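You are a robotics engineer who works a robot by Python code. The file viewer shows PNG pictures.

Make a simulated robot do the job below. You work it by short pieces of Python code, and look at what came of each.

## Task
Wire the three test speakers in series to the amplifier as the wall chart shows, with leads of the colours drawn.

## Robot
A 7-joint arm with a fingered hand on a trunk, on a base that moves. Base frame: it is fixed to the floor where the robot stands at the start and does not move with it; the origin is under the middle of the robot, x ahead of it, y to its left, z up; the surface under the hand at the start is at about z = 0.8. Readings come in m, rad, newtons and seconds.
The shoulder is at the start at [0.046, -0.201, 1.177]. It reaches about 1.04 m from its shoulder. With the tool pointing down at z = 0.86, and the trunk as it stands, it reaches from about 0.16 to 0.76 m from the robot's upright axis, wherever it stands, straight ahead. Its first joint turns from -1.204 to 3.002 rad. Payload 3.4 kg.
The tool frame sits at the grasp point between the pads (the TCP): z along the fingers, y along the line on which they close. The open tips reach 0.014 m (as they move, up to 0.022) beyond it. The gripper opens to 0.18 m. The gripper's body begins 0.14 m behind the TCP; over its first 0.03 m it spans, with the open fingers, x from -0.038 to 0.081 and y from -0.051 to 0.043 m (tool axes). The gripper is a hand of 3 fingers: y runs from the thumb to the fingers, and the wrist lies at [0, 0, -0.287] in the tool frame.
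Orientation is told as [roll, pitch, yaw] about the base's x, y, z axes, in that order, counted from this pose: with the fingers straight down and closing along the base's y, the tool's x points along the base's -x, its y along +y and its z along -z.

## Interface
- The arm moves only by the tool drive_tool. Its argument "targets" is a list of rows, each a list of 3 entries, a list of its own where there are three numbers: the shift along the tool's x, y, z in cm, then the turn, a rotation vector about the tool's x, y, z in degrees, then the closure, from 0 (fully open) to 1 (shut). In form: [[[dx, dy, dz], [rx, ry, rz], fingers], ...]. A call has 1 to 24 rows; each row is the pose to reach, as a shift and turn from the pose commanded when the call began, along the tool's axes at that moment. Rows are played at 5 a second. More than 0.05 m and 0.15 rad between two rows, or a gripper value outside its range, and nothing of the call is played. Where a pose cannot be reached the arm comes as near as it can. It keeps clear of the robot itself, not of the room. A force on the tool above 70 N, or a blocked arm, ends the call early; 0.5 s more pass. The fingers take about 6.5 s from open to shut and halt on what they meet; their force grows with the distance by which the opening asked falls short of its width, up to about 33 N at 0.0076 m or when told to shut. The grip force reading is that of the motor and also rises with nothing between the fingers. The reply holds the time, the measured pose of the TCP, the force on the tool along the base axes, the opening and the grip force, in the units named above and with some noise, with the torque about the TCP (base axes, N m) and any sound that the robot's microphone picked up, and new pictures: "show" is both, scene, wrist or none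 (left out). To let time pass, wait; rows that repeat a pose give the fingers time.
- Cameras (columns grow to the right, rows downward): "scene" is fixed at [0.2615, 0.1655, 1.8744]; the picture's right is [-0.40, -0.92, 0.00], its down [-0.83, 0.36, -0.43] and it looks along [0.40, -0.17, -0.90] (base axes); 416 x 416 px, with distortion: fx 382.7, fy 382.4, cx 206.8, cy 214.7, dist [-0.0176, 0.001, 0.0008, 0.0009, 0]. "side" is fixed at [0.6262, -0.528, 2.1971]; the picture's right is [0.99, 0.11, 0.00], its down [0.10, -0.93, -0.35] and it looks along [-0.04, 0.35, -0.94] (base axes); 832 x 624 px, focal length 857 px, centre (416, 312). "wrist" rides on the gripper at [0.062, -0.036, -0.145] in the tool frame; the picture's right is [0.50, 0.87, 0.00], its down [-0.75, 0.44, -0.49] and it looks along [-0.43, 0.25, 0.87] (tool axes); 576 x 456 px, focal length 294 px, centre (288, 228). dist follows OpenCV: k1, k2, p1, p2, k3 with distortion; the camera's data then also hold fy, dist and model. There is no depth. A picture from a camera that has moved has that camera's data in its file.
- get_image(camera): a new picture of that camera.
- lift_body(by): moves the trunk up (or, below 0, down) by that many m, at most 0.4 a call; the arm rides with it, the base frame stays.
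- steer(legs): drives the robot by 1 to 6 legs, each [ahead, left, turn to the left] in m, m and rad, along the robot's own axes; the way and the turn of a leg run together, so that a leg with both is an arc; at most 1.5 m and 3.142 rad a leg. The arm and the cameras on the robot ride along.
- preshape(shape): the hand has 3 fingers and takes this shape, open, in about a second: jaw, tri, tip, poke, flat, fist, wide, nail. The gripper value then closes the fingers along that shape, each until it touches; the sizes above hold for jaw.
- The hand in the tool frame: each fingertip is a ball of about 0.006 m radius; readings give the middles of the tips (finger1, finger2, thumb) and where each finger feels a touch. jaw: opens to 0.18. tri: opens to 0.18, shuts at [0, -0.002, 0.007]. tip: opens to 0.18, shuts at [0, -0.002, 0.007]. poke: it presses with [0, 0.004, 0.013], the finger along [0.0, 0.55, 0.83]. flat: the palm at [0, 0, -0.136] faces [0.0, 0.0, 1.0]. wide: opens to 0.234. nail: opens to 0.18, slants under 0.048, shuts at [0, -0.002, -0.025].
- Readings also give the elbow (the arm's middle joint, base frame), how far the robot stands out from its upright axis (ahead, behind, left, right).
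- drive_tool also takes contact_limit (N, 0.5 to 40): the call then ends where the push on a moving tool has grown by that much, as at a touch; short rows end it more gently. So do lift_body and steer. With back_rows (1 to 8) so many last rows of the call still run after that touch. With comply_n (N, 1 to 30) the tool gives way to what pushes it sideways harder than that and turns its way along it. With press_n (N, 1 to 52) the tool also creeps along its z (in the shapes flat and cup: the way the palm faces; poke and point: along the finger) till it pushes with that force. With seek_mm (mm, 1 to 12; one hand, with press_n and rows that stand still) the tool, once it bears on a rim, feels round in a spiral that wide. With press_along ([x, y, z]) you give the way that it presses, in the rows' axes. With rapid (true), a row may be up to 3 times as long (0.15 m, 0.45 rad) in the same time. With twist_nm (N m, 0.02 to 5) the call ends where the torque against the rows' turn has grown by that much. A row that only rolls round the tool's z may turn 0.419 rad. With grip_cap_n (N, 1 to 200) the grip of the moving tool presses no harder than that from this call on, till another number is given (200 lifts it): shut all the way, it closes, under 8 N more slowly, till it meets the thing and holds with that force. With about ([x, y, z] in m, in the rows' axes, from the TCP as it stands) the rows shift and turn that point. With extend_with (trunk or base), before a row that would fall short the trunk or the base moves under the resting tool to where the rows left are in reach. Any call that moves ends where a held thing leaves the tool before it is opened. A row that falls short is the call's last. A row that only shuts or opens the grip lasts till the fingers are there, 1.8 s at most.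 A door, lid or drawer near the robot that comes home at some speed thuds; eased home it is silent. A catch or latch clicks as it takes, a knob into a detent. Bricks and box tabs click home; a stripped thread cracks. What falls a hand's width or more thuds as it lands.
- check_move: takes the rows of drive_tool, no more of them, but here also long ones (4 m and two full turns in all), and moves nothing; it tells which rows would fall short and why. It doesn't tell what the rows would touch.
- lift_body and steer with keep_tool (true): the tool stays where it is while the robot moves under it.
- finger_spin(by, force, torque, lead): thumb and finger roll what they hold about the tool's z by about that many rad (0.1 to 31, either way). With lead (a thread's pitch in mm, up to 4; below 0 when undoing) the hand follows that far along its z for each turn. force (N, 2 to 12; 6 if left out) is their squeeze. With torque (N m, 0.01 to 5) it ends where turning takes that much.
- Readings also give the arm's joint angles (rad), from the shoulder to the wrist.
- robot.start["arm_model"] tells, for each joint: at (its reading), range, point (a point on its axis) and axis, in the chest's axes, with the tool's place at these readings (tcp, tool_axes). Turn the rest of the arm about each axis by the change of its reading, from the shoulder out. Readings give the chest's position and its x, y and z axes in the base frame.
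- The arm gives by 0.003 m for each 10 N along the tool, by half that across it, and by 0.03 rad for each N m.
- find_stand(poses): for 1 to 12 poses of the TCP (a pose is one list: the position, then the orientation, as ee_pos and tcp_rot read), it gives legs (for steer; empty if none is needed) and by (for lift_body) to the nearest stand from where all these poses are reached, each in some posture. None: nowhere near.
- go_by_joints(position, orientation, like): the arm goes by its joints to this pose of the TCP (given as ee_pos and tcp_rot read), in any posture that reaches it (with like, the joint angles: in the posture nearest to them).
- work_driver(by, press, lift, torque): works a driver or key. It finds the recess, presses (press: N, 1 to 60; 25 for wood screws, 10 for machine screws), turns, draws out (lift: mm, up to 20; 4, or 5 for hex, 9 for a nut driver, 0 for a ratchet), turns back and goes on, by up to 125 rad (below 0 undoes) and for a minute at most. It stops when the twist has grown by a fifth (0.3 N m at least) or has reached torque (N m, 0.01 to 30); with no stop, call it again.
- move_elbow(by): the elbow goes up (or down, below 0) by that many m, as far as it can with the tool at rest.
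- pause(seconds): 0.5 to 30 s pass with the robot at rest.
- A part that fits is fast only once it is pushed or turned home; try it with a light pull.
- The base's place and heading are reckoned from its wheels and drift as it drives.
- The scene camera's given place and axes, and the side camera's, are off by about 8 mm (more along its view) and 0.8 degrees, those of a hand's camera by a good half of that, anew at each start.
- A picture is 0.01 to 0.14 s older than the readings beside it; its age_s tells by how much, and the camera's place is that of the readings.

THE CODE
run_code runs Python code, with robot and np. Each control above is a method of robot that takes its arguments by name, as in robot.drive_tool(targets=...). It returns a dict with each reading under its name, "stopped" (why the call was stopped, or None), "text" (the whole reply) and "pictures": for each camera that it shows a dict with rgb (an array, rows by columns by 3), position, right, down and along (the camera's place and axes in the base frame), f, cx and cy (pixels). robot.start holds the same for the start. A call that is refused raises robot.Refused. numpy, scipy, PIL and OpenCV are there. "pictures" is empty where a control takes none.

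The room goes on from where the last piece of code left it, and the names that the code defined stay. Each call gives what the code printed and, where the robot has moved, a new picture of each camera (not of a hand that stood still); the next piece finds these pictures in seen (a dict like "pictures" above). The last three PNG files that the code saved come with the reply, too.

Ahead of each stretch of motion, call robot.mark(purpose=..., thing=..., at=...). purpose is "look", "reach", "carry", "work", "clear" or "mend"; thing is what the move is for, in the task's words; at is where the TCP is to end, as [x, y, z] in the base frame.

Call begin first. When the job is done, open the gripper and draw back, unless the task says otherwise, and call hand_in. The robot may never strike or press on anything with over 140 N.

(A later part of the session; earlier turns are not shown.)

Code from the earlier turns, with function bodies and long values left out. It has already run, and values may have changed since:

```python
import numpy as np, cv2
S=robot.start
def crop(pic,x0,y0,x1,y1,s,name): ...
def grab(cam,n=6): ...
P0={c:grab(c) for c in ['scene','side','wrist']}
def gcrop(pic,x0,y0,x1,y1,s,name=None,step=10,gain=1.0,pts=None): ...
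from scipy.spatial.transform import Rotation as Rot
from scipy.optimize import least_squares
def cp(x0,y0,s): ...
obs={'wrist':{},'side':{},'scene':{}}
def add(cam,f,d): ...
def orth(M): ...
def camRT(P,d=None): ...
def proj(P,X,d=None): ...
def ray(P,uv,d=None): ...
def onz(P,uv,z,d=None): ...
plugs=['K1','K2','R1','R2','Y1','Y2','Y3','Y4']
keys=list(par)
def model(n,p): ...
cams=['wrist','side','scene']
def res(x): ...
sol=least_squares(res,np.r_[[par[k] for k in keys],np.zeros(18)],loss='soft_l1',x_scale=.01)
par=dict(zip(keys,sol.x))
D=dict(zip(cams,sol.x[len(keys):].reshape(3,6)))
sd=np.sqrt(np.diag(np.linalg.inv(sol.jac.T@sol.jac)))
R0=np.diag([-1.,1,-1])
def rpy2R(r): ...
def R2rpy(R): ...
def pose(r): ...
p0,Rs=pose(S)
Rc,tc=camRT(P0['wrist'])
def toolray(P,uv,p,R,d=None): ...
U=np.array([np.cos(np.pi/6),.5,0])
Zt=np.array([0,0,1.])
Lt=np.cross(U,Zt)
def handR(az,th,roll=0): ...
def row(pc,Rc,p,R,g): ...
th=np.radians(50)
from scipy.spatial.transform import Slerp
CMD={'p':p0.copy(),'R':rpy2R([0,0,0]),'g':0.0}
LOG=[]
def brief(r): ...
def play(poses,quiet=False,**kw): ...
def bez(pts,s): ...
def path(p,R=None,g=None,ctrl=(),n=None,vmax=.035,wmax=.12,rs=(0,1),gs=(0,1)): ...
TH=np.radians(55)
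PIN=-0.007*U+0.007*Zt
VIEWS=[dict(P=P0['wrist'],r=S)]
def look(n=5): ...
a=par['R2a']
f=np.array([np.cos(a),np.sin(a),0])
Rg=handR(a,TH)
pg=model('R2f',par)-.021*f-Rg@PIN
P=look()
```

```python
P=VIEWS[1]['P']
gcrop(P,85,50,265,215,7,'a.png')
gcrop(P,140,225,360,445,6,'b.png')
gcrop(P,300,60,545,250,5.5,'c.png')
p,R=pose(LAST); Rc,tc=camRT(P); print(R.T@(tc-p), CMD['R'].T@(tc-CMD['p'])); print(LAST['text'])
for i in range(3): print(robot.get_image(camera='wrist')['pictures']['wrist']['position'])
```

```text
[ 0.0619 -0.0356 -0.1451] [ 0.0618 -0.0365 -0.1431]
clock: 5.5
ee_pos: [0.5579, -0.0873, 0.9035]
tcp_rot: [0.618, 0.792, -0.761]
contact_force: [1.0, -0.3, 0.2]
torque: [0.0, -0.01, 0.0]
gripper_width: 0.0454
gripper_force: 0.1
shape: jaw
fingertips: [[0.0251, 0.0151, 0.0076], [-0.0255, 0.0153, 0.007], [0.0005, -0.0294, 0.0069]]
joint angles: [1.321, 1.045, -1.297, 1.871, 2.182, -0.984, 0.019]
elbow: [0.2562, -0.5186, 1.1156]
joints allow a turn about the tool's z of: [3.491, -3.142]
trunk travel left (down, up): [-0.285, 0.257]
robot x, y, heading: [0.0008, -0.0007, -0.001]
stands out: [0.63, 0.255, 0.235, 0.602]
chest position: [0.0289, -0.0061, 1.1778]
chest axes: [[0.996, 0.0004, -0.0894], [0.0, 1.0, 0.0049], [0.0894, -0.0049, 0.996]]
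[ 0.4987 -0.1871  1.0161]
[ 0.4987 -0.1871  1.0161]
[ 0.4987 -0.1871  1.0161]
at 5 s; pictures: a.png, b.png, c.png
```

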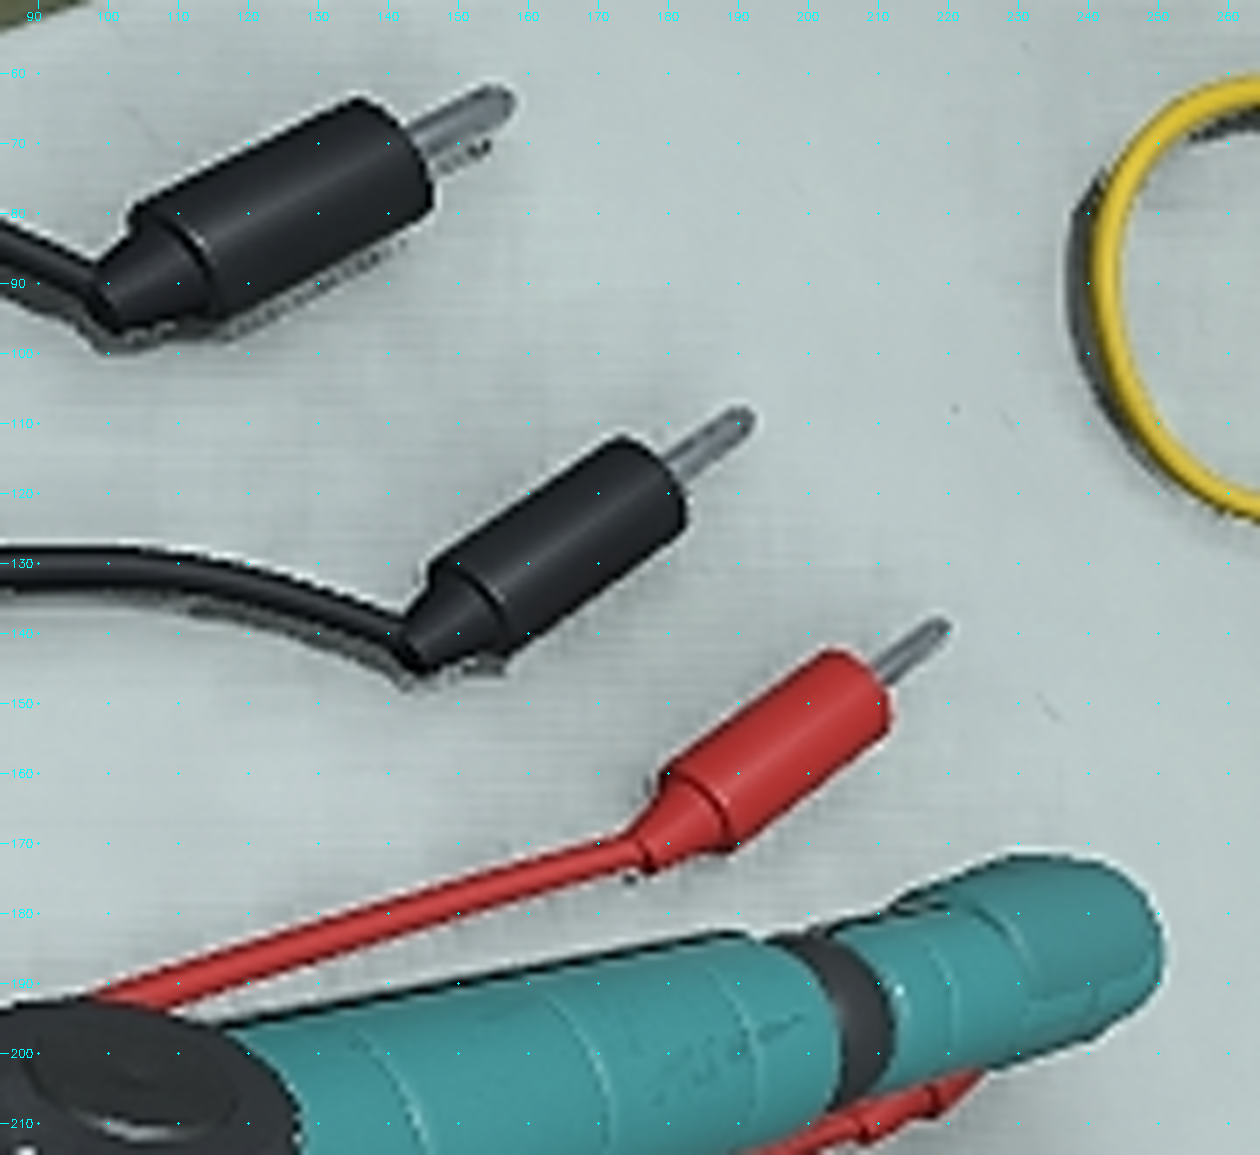

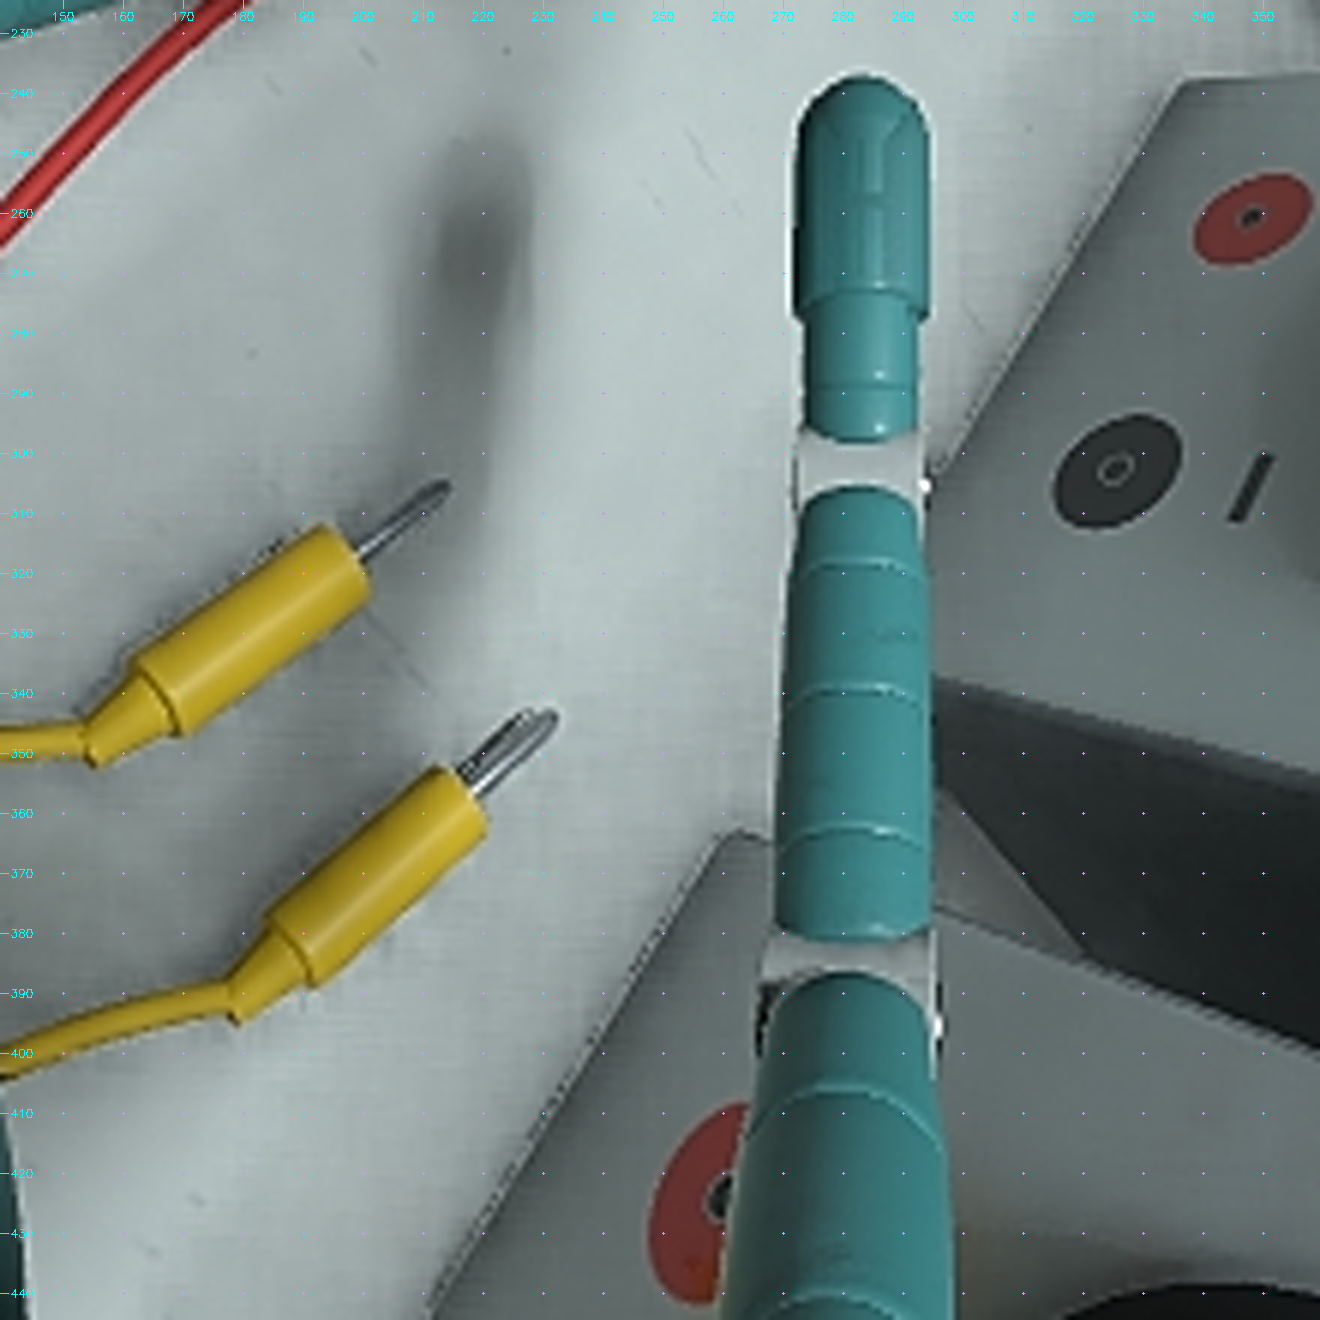

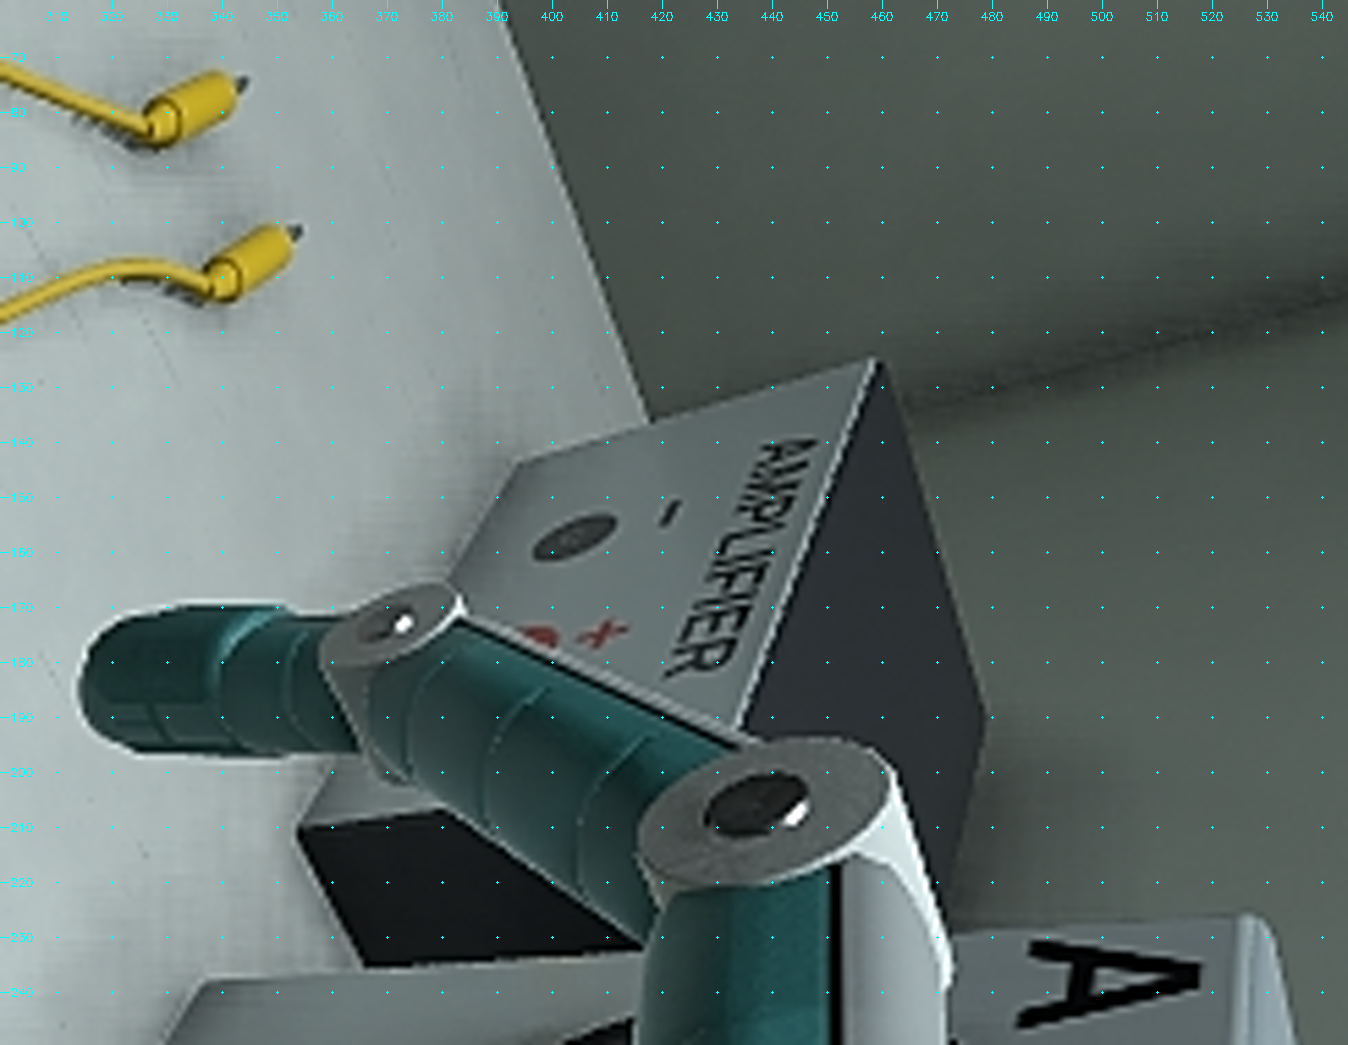

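```python
obs['w1']={}
add('w1',cp(85,50,7),{'K1t':(514,96),'K1r':(177,260),'K2t':(753,413),'K2r':(468,612),'R1t':(949,621),'R1r':(697,811)})
add('w1',cp(140,225,6),{'Y1t':(451,482),'Y1r':(159,703),'Y1f':(347,561),'Y2t':(557,711),'Y2r':(290,951),'Y2f':(463,797),'A+':(1252,217),'A-':(1116,469),'A_bfl':(1182,79),'B_bfl':(728,826),'B+':(722,1196)})
add('w1',cp(300,60,5.5),{'Y3t':(247,80),'Y4t':(300,228),'Y3r':(165,123),'Y4r':(226,282),'M-':(574,537),'M_tfl':(878,356),'M_bfl':(515,464),'M_bfr':(296,829),'M_tbl':(987,714)})
PIC={'wrist':P0['wrist'],'side':P0['side'],'scene':P0['scene'],'w1':VIEWS[1]['P']}
Rm=orth(np.array([[0.5,0.866,0],[-0.7533,0.4349,-0.4933],[-0.4272,0.2466,0.8699]]).T); tm=np.array([.062,-.0358,-.145])
PT=dict(position=tm,right=Rm[:,0],down=Rm[:,1],along=Rm[:,2],f=293.8,cx=288.,cy=228.)
def tips(r,z=.007): return np.array([[.866*r,.5*r,z],[-.866*r,.5*r,z],[0,-r,z]])
TIPOBS=[(tips(.0294),np.array([[326.8,183.9],[283.3,248.3],[237.4,184.9]]))]
EXTRA=[]
def fit(verbose=True):
    global par,D,DV
    ws=[c for c in PIC if c[0]=='w']
    def res(x,show=False):
        p=dict(zip(keys,x)); Ds=x[len(keys):].reshape(-1,6); D=dict(zip(cams,Ds[:3])); DV=dict(zip(ws,Ds[3:])); r=[]
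        for c in PIC:
            d=D['wrist']+DV[c] if c[0]=='w' else D[c]
            ns=list(obs[c]); X=np.array([model(n,p) for n in ns])
            e=proj(PIC[c],X,d)-np.array([obs[c][n] for n in ns])
            w=np.array([1.0 if n[1]=='_' else (.3 if n[1] in '+-' else .6) for n in ns])
            r+=list((e/w[:,None]).ravel())
            if show: print(c,'rms',np.sqrt((e**2).mean()).round(2),{n:x.round(1).tolist() for n,x in zip(ns,e) if abs(x).max()>1.3})
        for c in cams:
            k=.55 if c=='wrist' else 1; d=D[c]
            r+=list(d[:3]/(k*np.array([.006,.006,.012])))+list(d[3:]/(k*.012))
        for c in ws: r+=list(DV[c][:3]/.0005)+list(DV[c][3:]/.002)
        for X,uv in TIPOBS:
            e=proj(PT,X,D['wrist'])-uv; r+=list(e.ravel()/1.0)
            if show: print('tips',e.ravel())
        r+=[p[b+'a']/.003 for b in 'MABC']+[f(p) for f in EXTRA]
        return np.array(r)
    sol=least_squares(res,np.r_[[par[k] for k in keys],np.zeros(18+6*len(ws))],loss='soft_l1',x_scale=.01)
    par=dict(zip(keys,map(float,sol.x))); Ds=sol.x[len(keys):].reshape(-1,6); D=dict(zip(cams,Ds[:3])); DV=dict(zip(ws,Ds[3:]))
    sd=np.sqrt(np.diag(np.linalg.inv(sol.jac.T@sol.jac)))
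    if verbose:
        res(sol.x,True)
        print(' '.join(f'{k}={par[k]:.4f}({s*1e3:.1f})' for k,s in zip(keys,sd))); print(D,sd[len(keys):len(keys)+6]);print(DV)
        for n in ['M-','M+','A+','A-','B+','B-','C+','C-']: print(n,model(n,par))
fit()
for nm,uv,x in [('knuckle',(436.9,205.8),.009),('j2',(370.5,172.8),.0075)]:
    t,v=ray(PT,uv,D['wrist']); q=t+v*(x-t@Lt)/(v@Lt); print(nm,q@U,q[2])
```

```text
wrist rms 1.68 {'B_tfr': [-15.2, -4.8]}
side rms 0.37 {}
scene rms 0.42 {'M_bfl': [1.9, 0.4], 'A_tfr': [0.4, 1.5]}
w1 rms 0.28 {}
tips [-1.1023  0.0824 -0.3163 -0.6993  0.7679 -0.4474]
zt=0.7968(2.0) yaw=0.0181(5.2) Mw=0.1962(1.5) Md=0.1271(1.3) Mh=0.1075(1.1) Sw=0.1474(0.9) Sd=0.1282(0.9) Sh=0.1968(1.3) Ms=0.0303(0.4) Ss=0.0301(0.2) Mz=0.0384(0.7) Sz=0.0379(0.6) pin=0.0173(0.3) body=0.0285(0.3) Mx=0.6930(1.8) My=0.2139(1.9) Ma=-0.0001(2.7) Ax=0.6967(1.4) Ay=-0.0165(1.4) Aa=-0.0012(2.9) Bx=0.6994(1.5) By=-0.1970(1.4) Ba=0.0006(2.8) Cx=0.7020(1.8) Cy=-0.3766(1.9) Ca=0.0006(2.8) K1x=0.4413(1.2) K1y=-0.0452(1.3) K1a=1.6178(10.9) K2x=0.4810(1.2) K2y=-0.0426(1.3) K2a=1.6283(15.1) R1x=0.5123(1.1) R1y=-0.0352(1.3) R1a=1.5887(13.1) R2x=0.5520(1.2) R2y=-0.0345(1.3) R2a=1.5921(22.7) Y1x=0.6119(1.2) Y1y=-0.1378(1.3) Y1a=1.3069(13.9) Y2x=0.6497(1.3) Y2y=-0.1484(1.3) Y2a=1.3007(14.8) Y3x=0.5378(1.7) Y3y=0.2197(1.9) Y3a=1.4607(17.7) Y4x=0.5769(1.7) Y4y=0.2146(1.9) Y4a=1.4749(19.5)
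{'wrist': array([ 0.0041, -0.0003, -0.0106, -0.0001, -0.0057,  0.0045]), 'side': array([ 0.0004, -0.0002,  0.01  ,  0.0087,  0.0085, -0.0001]), 'scene': array([-0.0001,  0.0021, -0.0167, -0.0085,  0.0023,  0.0071])} [0.0007 0.0006 0.0021 0.0026 0.0026 0.0039]
{'wrist': array([ 0.0004,  0.0001,  0.0001, -0.0008,  0.0015, -0.    ]), 'w1': array([-0.0001,  0.0003, -0.0003, -0.0003, -0.0013,  0.0002])}
M- [0.6925 0.2441 0.8351]
M+ [0.6936 0.1836 0.8351]
A+ [0.6961 0.0136 0.8346]
A- [ 0.6972 -0.0466  0.8346]
B+ [ 0.6989 -0.1669  0.8346]
B- [ 0.7    -0.2271  0.8346]
C+ [ 0.7015 -0.3464  0.8346]
C- [ 0.7026 -0.4067  0.8346]
knuckle 0.06163466355746885 -0.0733187036495642
j2 0.0519867156892557 -0.025273927631028786
at 5 s; pictures: none, as the robot has not moved
```

```python
del obs['wrist']['B_tfr']; fit(False)
def toolpose(P):
    Rc,tc=camRT(P); R=Rc@Rm.T; return tc-R@tm,R
a=par['R2a']; f=np.array([np.cos(a),np.sin(a),0])
Rg=handR(a,TH); pg=model('R2f',par)-.022*f-Rg@PIN
robot.mark(purpose='reach',thing='red lead, first plug',at=pg.tolist())
pre=pg-.022*Rg[:,2]+[0,0,.004]
r=play(path(pre,Rg,.845,vmax=.02))
P=look(); print(toolpose(P)[0]-CMD['p'],Rot.from_matrix(toolpose(P)[1]@CMD['R'].T).as_rotvec())
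pts=proj(P,np.array([model(n,par) for n in ['R2t','R2f','R2r','R1t','R1f','R1r']]),D['wrist'])
gcrop(P,170,90,370,270,6.5,'a.png',pts=pts)
```

```text
stop: None | ee [ 0.5509 -0.075   0.8299] err mm [-1.7905  1.3768  0.7342] rot err [0.0021 0.0054 0.0026] F [0.5, -0.3, -0.2] w 0.0279 gf 0.1
    torque: [0.01, -0.02, 0.0]
    fingertips: [[0.0184, 0.0108, 0.0073], [-0.0177, 0.0098, 0.0067], [-0.0005, -0.02, 0.007]]
    joint angles: [1.197, 1.0, -1.321, 1.838, 2.121, -0.901, -0.059]
    joints allow a turn about the tool's z of: [3.491, -2.967]
[-0.0029  0.0026 -0.001 ] [0.0014 0.0042 0.0038]
at 8 s; pictures: scene, wrist, side, a.png
```

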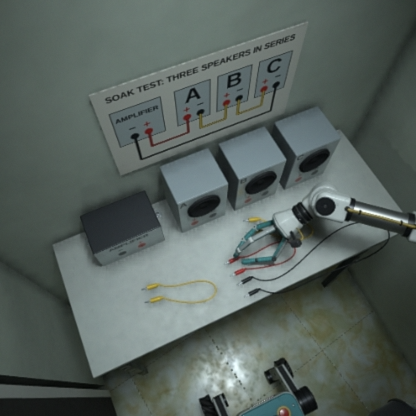

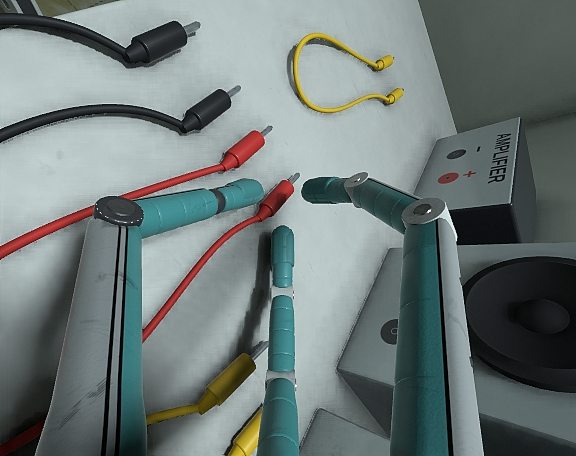

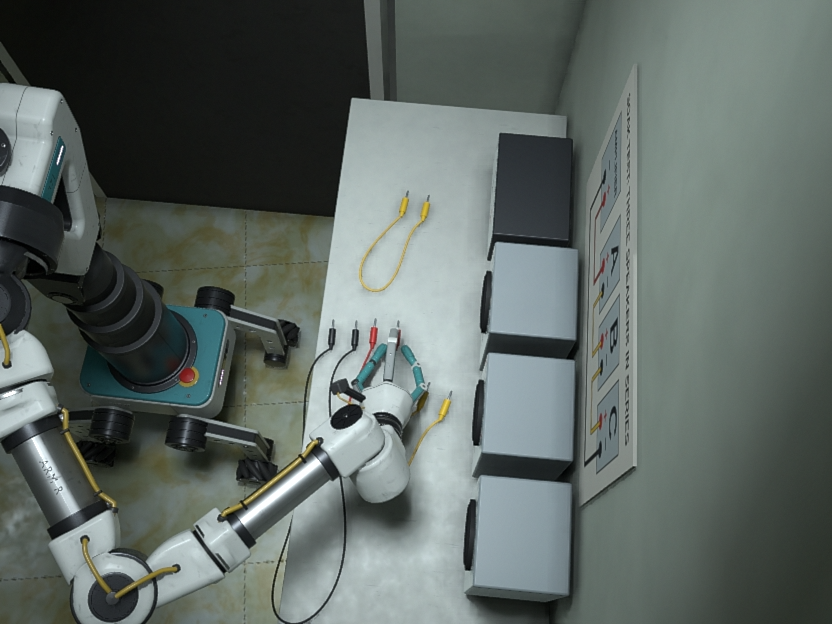

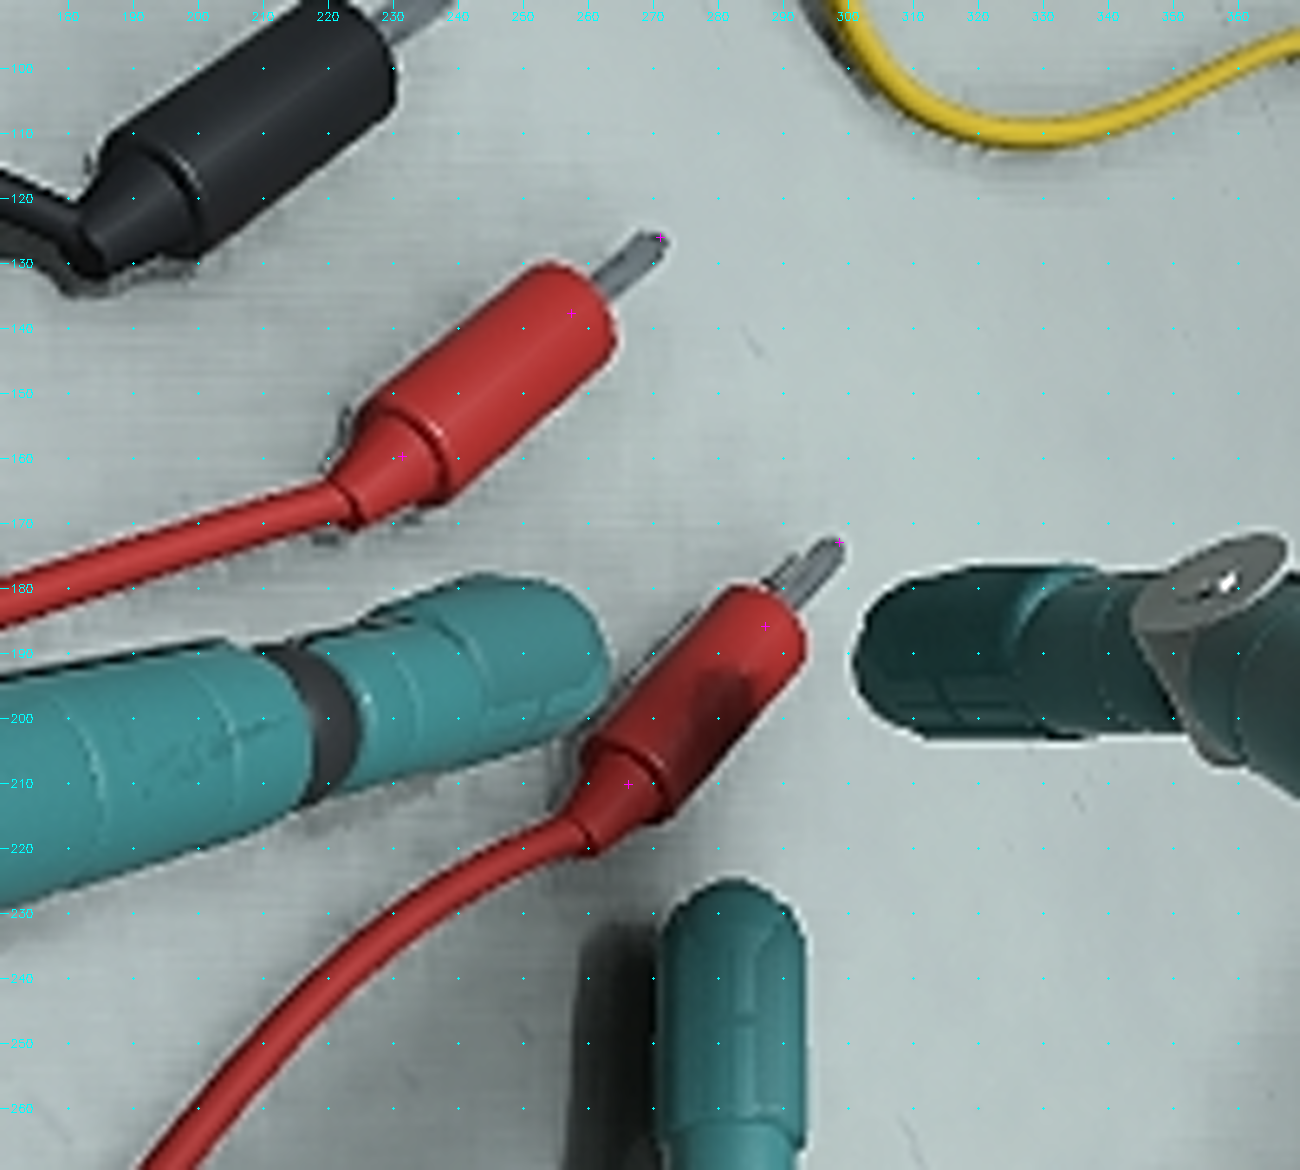

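```python
obs['w2']={}; PIC['w2']=VIEWS[2]['P']
add('w2',cp(170,90,6.5),{'R2t':(841,540),'R2r':(627,781),'R1t':(665,236),'R1r':(400,457),'K2r':(150,204)})
def now():
    return toolpose(robot.get_image(camera='wrist')['pictures']['wrist'])
def sync():
    CMD['p']=now()[0]
def r2g(r): return 1-2*(r-.0066)/.18
sync()
PIN=-0.0072*U+0.007*Zt
pg=model('R2f',par)-.022*f-Rg@PIN+[0,0,.0005]
g1=r2g(.018)
ps=path(pg+[0,0,.006],Rg,g1,vmax=.005)
ps+=[(pg+[0,0,.006-.001*i],Rg,g1) for i in range(1,10)]
r=play(ps,contact_limit=2.0)
p,R=now(); print(p-pg,[p+R@t for t in tips(.018)])
P=look(); gcrop(P,190,110,370,280,7,'a.png',pts=proj(P,np.array([model(n,par) for n in ['R2t','R2f','R2r']]),D['wrist']))
```

```text
stop: stopped in row 11: the force on the tool changed by as much as was asked; the commanded pose now lies on the row's line, as far along as the tool got | ee [ 0.5545 -0.0599  0.8178] err mm [ 2.2043 -1.6549  7.5891] rot err [0.0021 0.0054 0.0026] F [-1.0, -0.9, 2.6] w 0.0232 gf 0.1
    torque: [-0.03, 0.05, 0.0]
    fingertips: [[0.0148, 0.0094, 0.0078], [-0.0151, 0.0091, 0.0069], [0.0004, -0.0174, 0.0064]]
    touch: [-, -, [-0.0036, -0.019, 0.0145]]
    joint angles: [1.206, 0.963, -1.354, 1.822, 2.107, -0.867, -0.052]
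    joints allow a turn about the tool's z of: [3.491, -2.967]
    stopped in row 11: the force on the tool changed by as much as was asked; the commanded pose now lies on the row's line, as far along as the tool got
[ 0.0018 -0.0002  0.0046] [array([ 0.5537, -0.0424,  0.8286]), array([ 0.5696, -0.0574,  0.8064]), array([ 0.5385, -0.0582,  0.8065])]
at 11 s; pictures: scene, wrist, side, a.png
```

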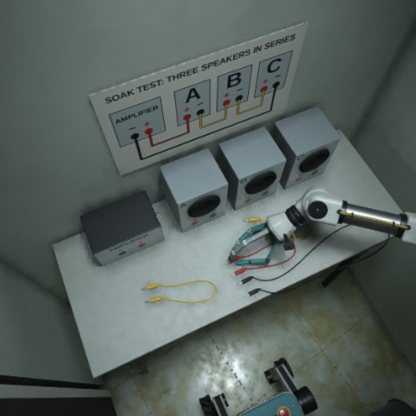

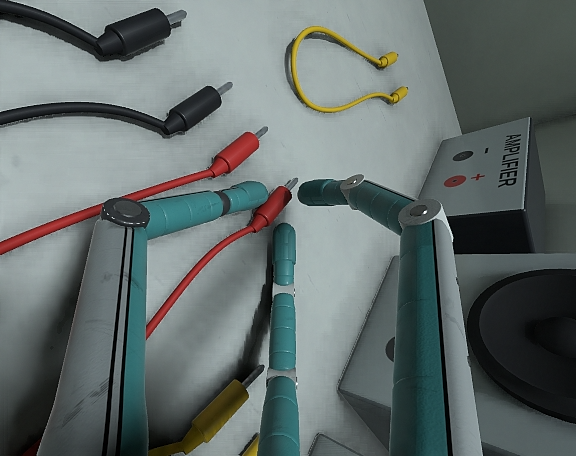

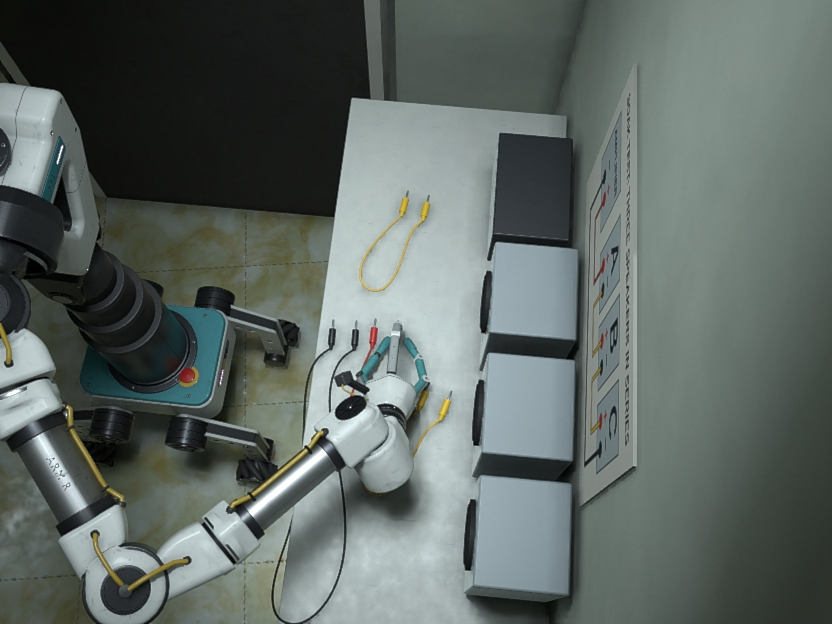

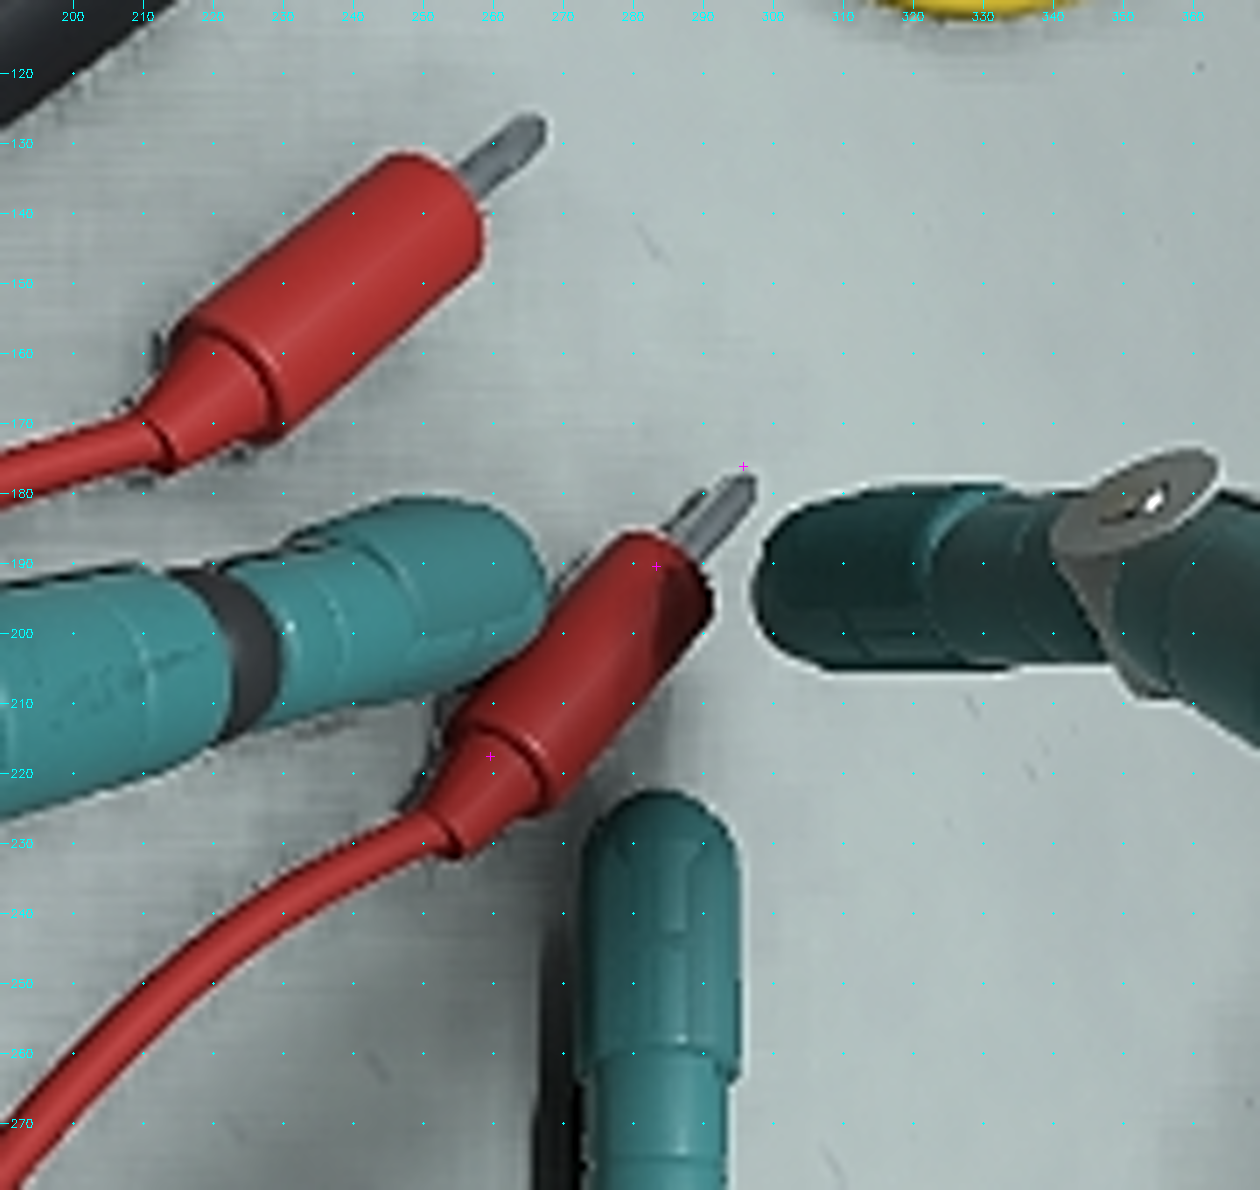

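```python
obs['w3']={}; PIC['w3']=VIEWS[3]['P']
add('w3',cp(190,110,7),{'R2t':(752,474),'R2r':(497,765),'R1t':(542,118),'R1r':(228,382)})
EXTRA=[lambda p:(p['zt']-.7997)/.0005]
sync(); pc=CMD['p'].copy()
ps=[(pc+[-.0012,0,-.0004],Rg,r2g(.0160)),(pc+[-.0015,0,-.0012],Rg,r2g(.0135)),(pc+[-.0015,0,-.0012],Rg,r2g(.010)),(pc+[-.0015,0,-.0012],Rg,r2g(.010))]
r=play(ps)
p,R=now(); print(p,[p+R@np.array(t) for t in r['fingertips']])
P=look(); gcrop(P,190,110,370,280,7,'a.png',pts=proj(P,np.array([model(n,par) for n in ['R2t','R2f','R2r']]),D['wrist']))
fit()
```

```text
stop: None | ee [ 0.5527 -0.059   0.8171] err mm [ 0.099  -0.5956  0.4466] rot err [0.0028 0.002  0.0037] F [-0.6, -0.6, 3.5] w 0.0097 gf 5.0
    mean force: [0.18, 0.19, 2.39]
    torque: [0.03, -0.01, 0.02]
    fingertips: [[0.0035, -0.0012, 0.0045], [0.0006, 0.0072, 0.005], [0.0, -0.0093, 0.0055]]
    joint angles: [1.203, 0.967, -1.356, 1.827, 2.105, -0.864, -0.054]
    joints allow a turn about the tool's z of: [3.491, -2.967]
[ 0.5514 -0.058   0.8175] [array([ 0.5485, -0.053 ,  0.8169]), array([ 0.5572, -0.0514,  0.818 ]), array([ 0.5433, -0.0564,  0.8105])]
wrist rms 0.36 {}
side rms 0.36 {}
scene rms 0.42 {'M_bfl': [1.9, 0.4], 'A_tfr': [0.5, 1.4]}
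w1 rms 0.28 {}
w2 rms 0.28 {}
w3 rms 0.11 {}
tips [-1.9409  0.5638 -0.5233 -1.0661  1.1456  0.0197]
zt=0.7994(0.6) yaw=0.0181(5.1) Mw=0.1957(1.5) Md=0.1268(1.3) Mh=0.1073(1.1) Sw=0.1475(0.9) Sd=0.1280(0.9) Sh=0.1967(1.2) Ms=0.0302(0.4) Ss=0.0301(0.2) Mz=0.0383(0.7) Sz=0.0378(0.6) pin=0.0173(0.3) body=0.0286(0.3) Mx=0.6920(1.5) My=0.2117(1.3) Ma=-0.0001(2.7) Ax=0.6957(0.9) Ay=-0.0181(1.0) Aa=-0.0011(2.9) Bx=0.6984(1.0) By=-0.1984(1.2) Ba=0.0005(2.7) Cx=0.7011(1.5) Cy=-0.3779(1.8) Ca=0.0007(2.8) K1x=0.4408(1.0) K1y=-0.0467(1.1) K1a=1.6182(11.0) K2x=0.4805(0.9) K2y=-0.0444(1.0) K2a=1.6351(12.5) R1x=0.5117(0.8) R1y=-0.0368(0.9) R1a=1.5878(7.8) R2x=0.5510(0.8) R2y=-0.0361(0.9) R2a=1.5864(9.7) Y1x=0.6110(0.8) Y1y=-0.1392(1.0) Y1a=1.3063(13.8) Y2x=0.6488(0.9) Y2y=-0.1498(1.1) Y2a=1.3002(14.8) Y3x=0.5371(1.4) Y3y=0.2175(1.3) Y3a=1.4603(17.6) Y4x=0.5762(1.4) Y4y=0.2125(1.3) Y4a=1.4743(19.5)
{'wrist': array([ 0.0045, -0.0003, -0.013 , -0.0003, -0.0064,  0.0044]), 'side': array([-0.0003, -0.0002,  0.009 ,  0.0082,  0.0083,  0.0001]), 'scene': array([ 0.0005,  0.0018, -0.0168, -0.008 ,  0.0035,  0.007 ])} [0.0007 0.0006 0.0018 0.0024 0.0023 0.0039]
{'wrist': array([ 0.0001,  0.    ,  0.0003, -0.0004,  0.0004, -0.0002]), 'w1': array([ 0.0001,  0.0004, -0.0005, -0.0004, -0.0003,  0.0002]), 'w2': array([ 0.0003,  0.    ,  0.    , -0.0004,  0.0006,  0.0003]), 'w3': array([-0.0002, -0.0005, -0.0001,  0.0011, -0.0004, -0.0001])}
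M- [0.6915 0.2419 0.8377]
M+ [0.6926 0.1815 0.8377]
A+ [0.6951 0.012  0.8373]
A- [ 0.6962 -0.0483  0.8373]
B+ [ 0.6978 -0.1683  0.8373]
B- [ 0.699  -0.2285  0.8373]
C+ [ 0.7005 -0.3478  0.8373]
C- [ 0.7017 -0.408   0.8373]
at 13 s; pictures: scene, wrist, side, a.png
```

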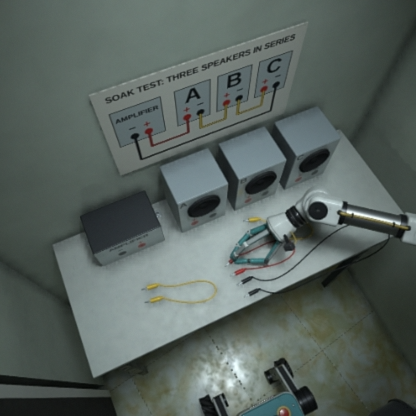

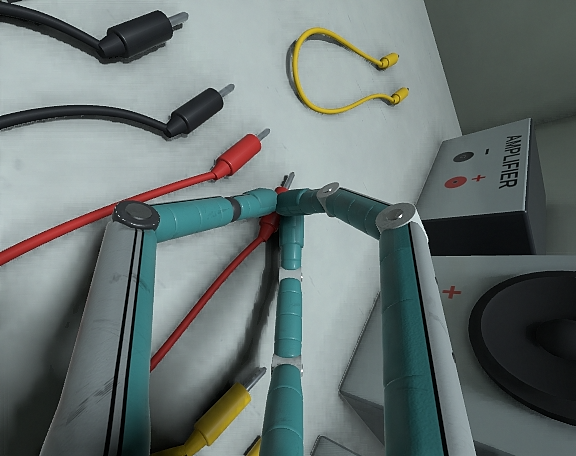

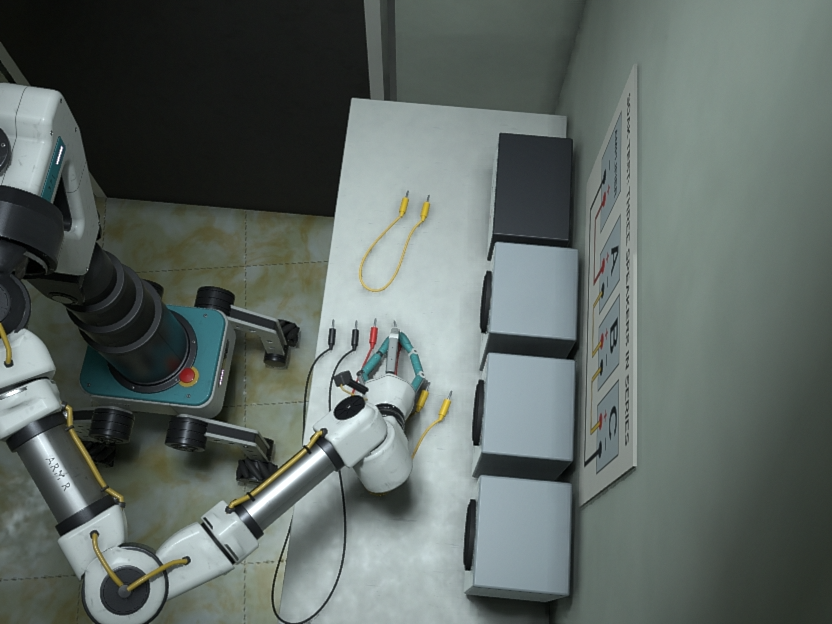

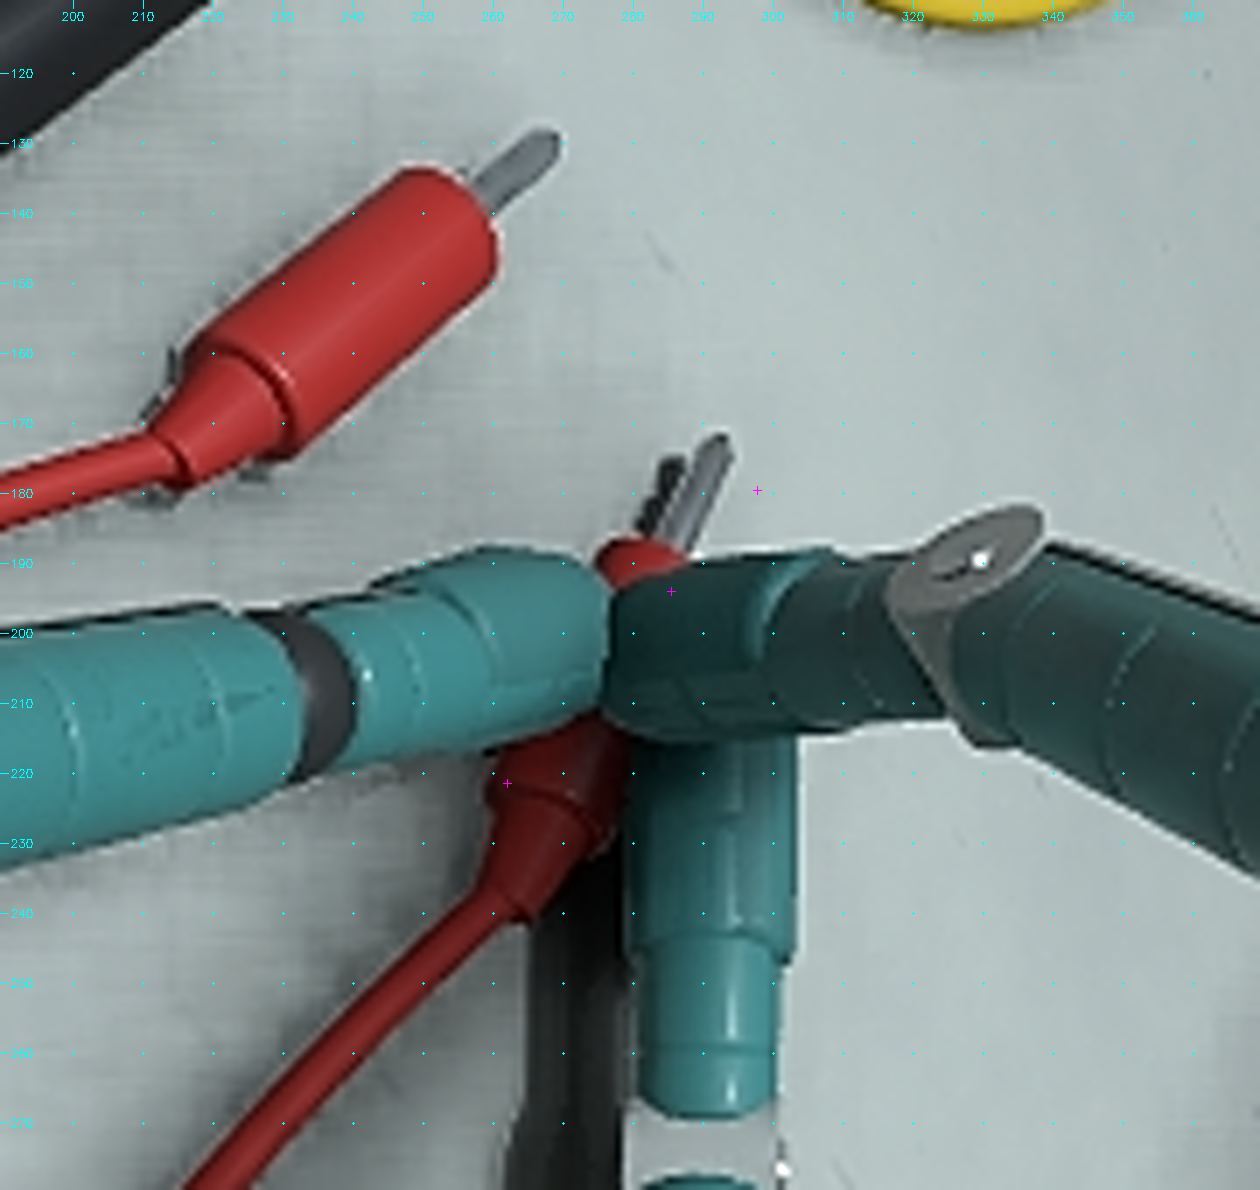

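```python
P=VIEWS[-1]['P']; c=cp(190,110,7); ZP=par['zt']+.006
t_=onz(P,c(722,434),ZP,D['wrist']); r_=onz(P,c(548,818),ZP,D['wrist']); print(t_,r_,np.linalg.norm(t_-r_),np.arctan2(*(t_-r_)[1::-1]))
robot.mark(purpose='mend',thing='red lead, first plug',at=CMD['p'].tolist())
sync(); pc=CMD['p'].copy()
ps=[(pc+[.0005,0,.001],Rg,r2g(.014)),(pc+[.001,0,.002],Rg,r2g(.017)),(pc+[.001,0,.003],Rg,r2g(.0195))]
r=play(ps,grip_cap_n=3)
p,R=now(); print(p,[p+R@np.array(t) for t in r['fingertips']])
P=look(); gcrop(P,190,110,370,280,7,'a.png',pts=proj(P,np.array([t_,r_]),D['wrist']))
```

```text
[ 0.5434 -0.02    0.8054] [ 0.5564 -0.0636  0.8054] 0.045533042306411656 1.8599669131803263
stop: None | ee [ 0.554  -0.0585  0.8183] err mm [ 1.5806 -0.4533 -2.1506] rot err [0.0005 0.0027 0.0018] F [-0.4, -1.0, 0.5] w 0.0252 gf 0.1
    torque: [0.0, 0.04, 0.01]
    fingertips: [[0.0158, 0.0085, 0.0065], [-0.0159, 0.01, 0.0074], [0.0007, -0.0197, 0.008]]
    touch: [-, -, [-0.0039, -0.021, 0.014]]
    joint angles: [1.204, 0.967, -1.353, 1.829, 2.105, -0.867, -0.049]
    joints allow a turn about the tool's z of: [3.491, -2.967]
[ 0.5527 -0.0578  0.8198] [array([ 0.5518, -0.0422,  0.8308]), array([ 0.5692, -0.0563,  0.8083]), array([ 0.5352, -0.057 ,  0.8077])]
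at 14 s; pictures: scene, wrist, side, a.png
```

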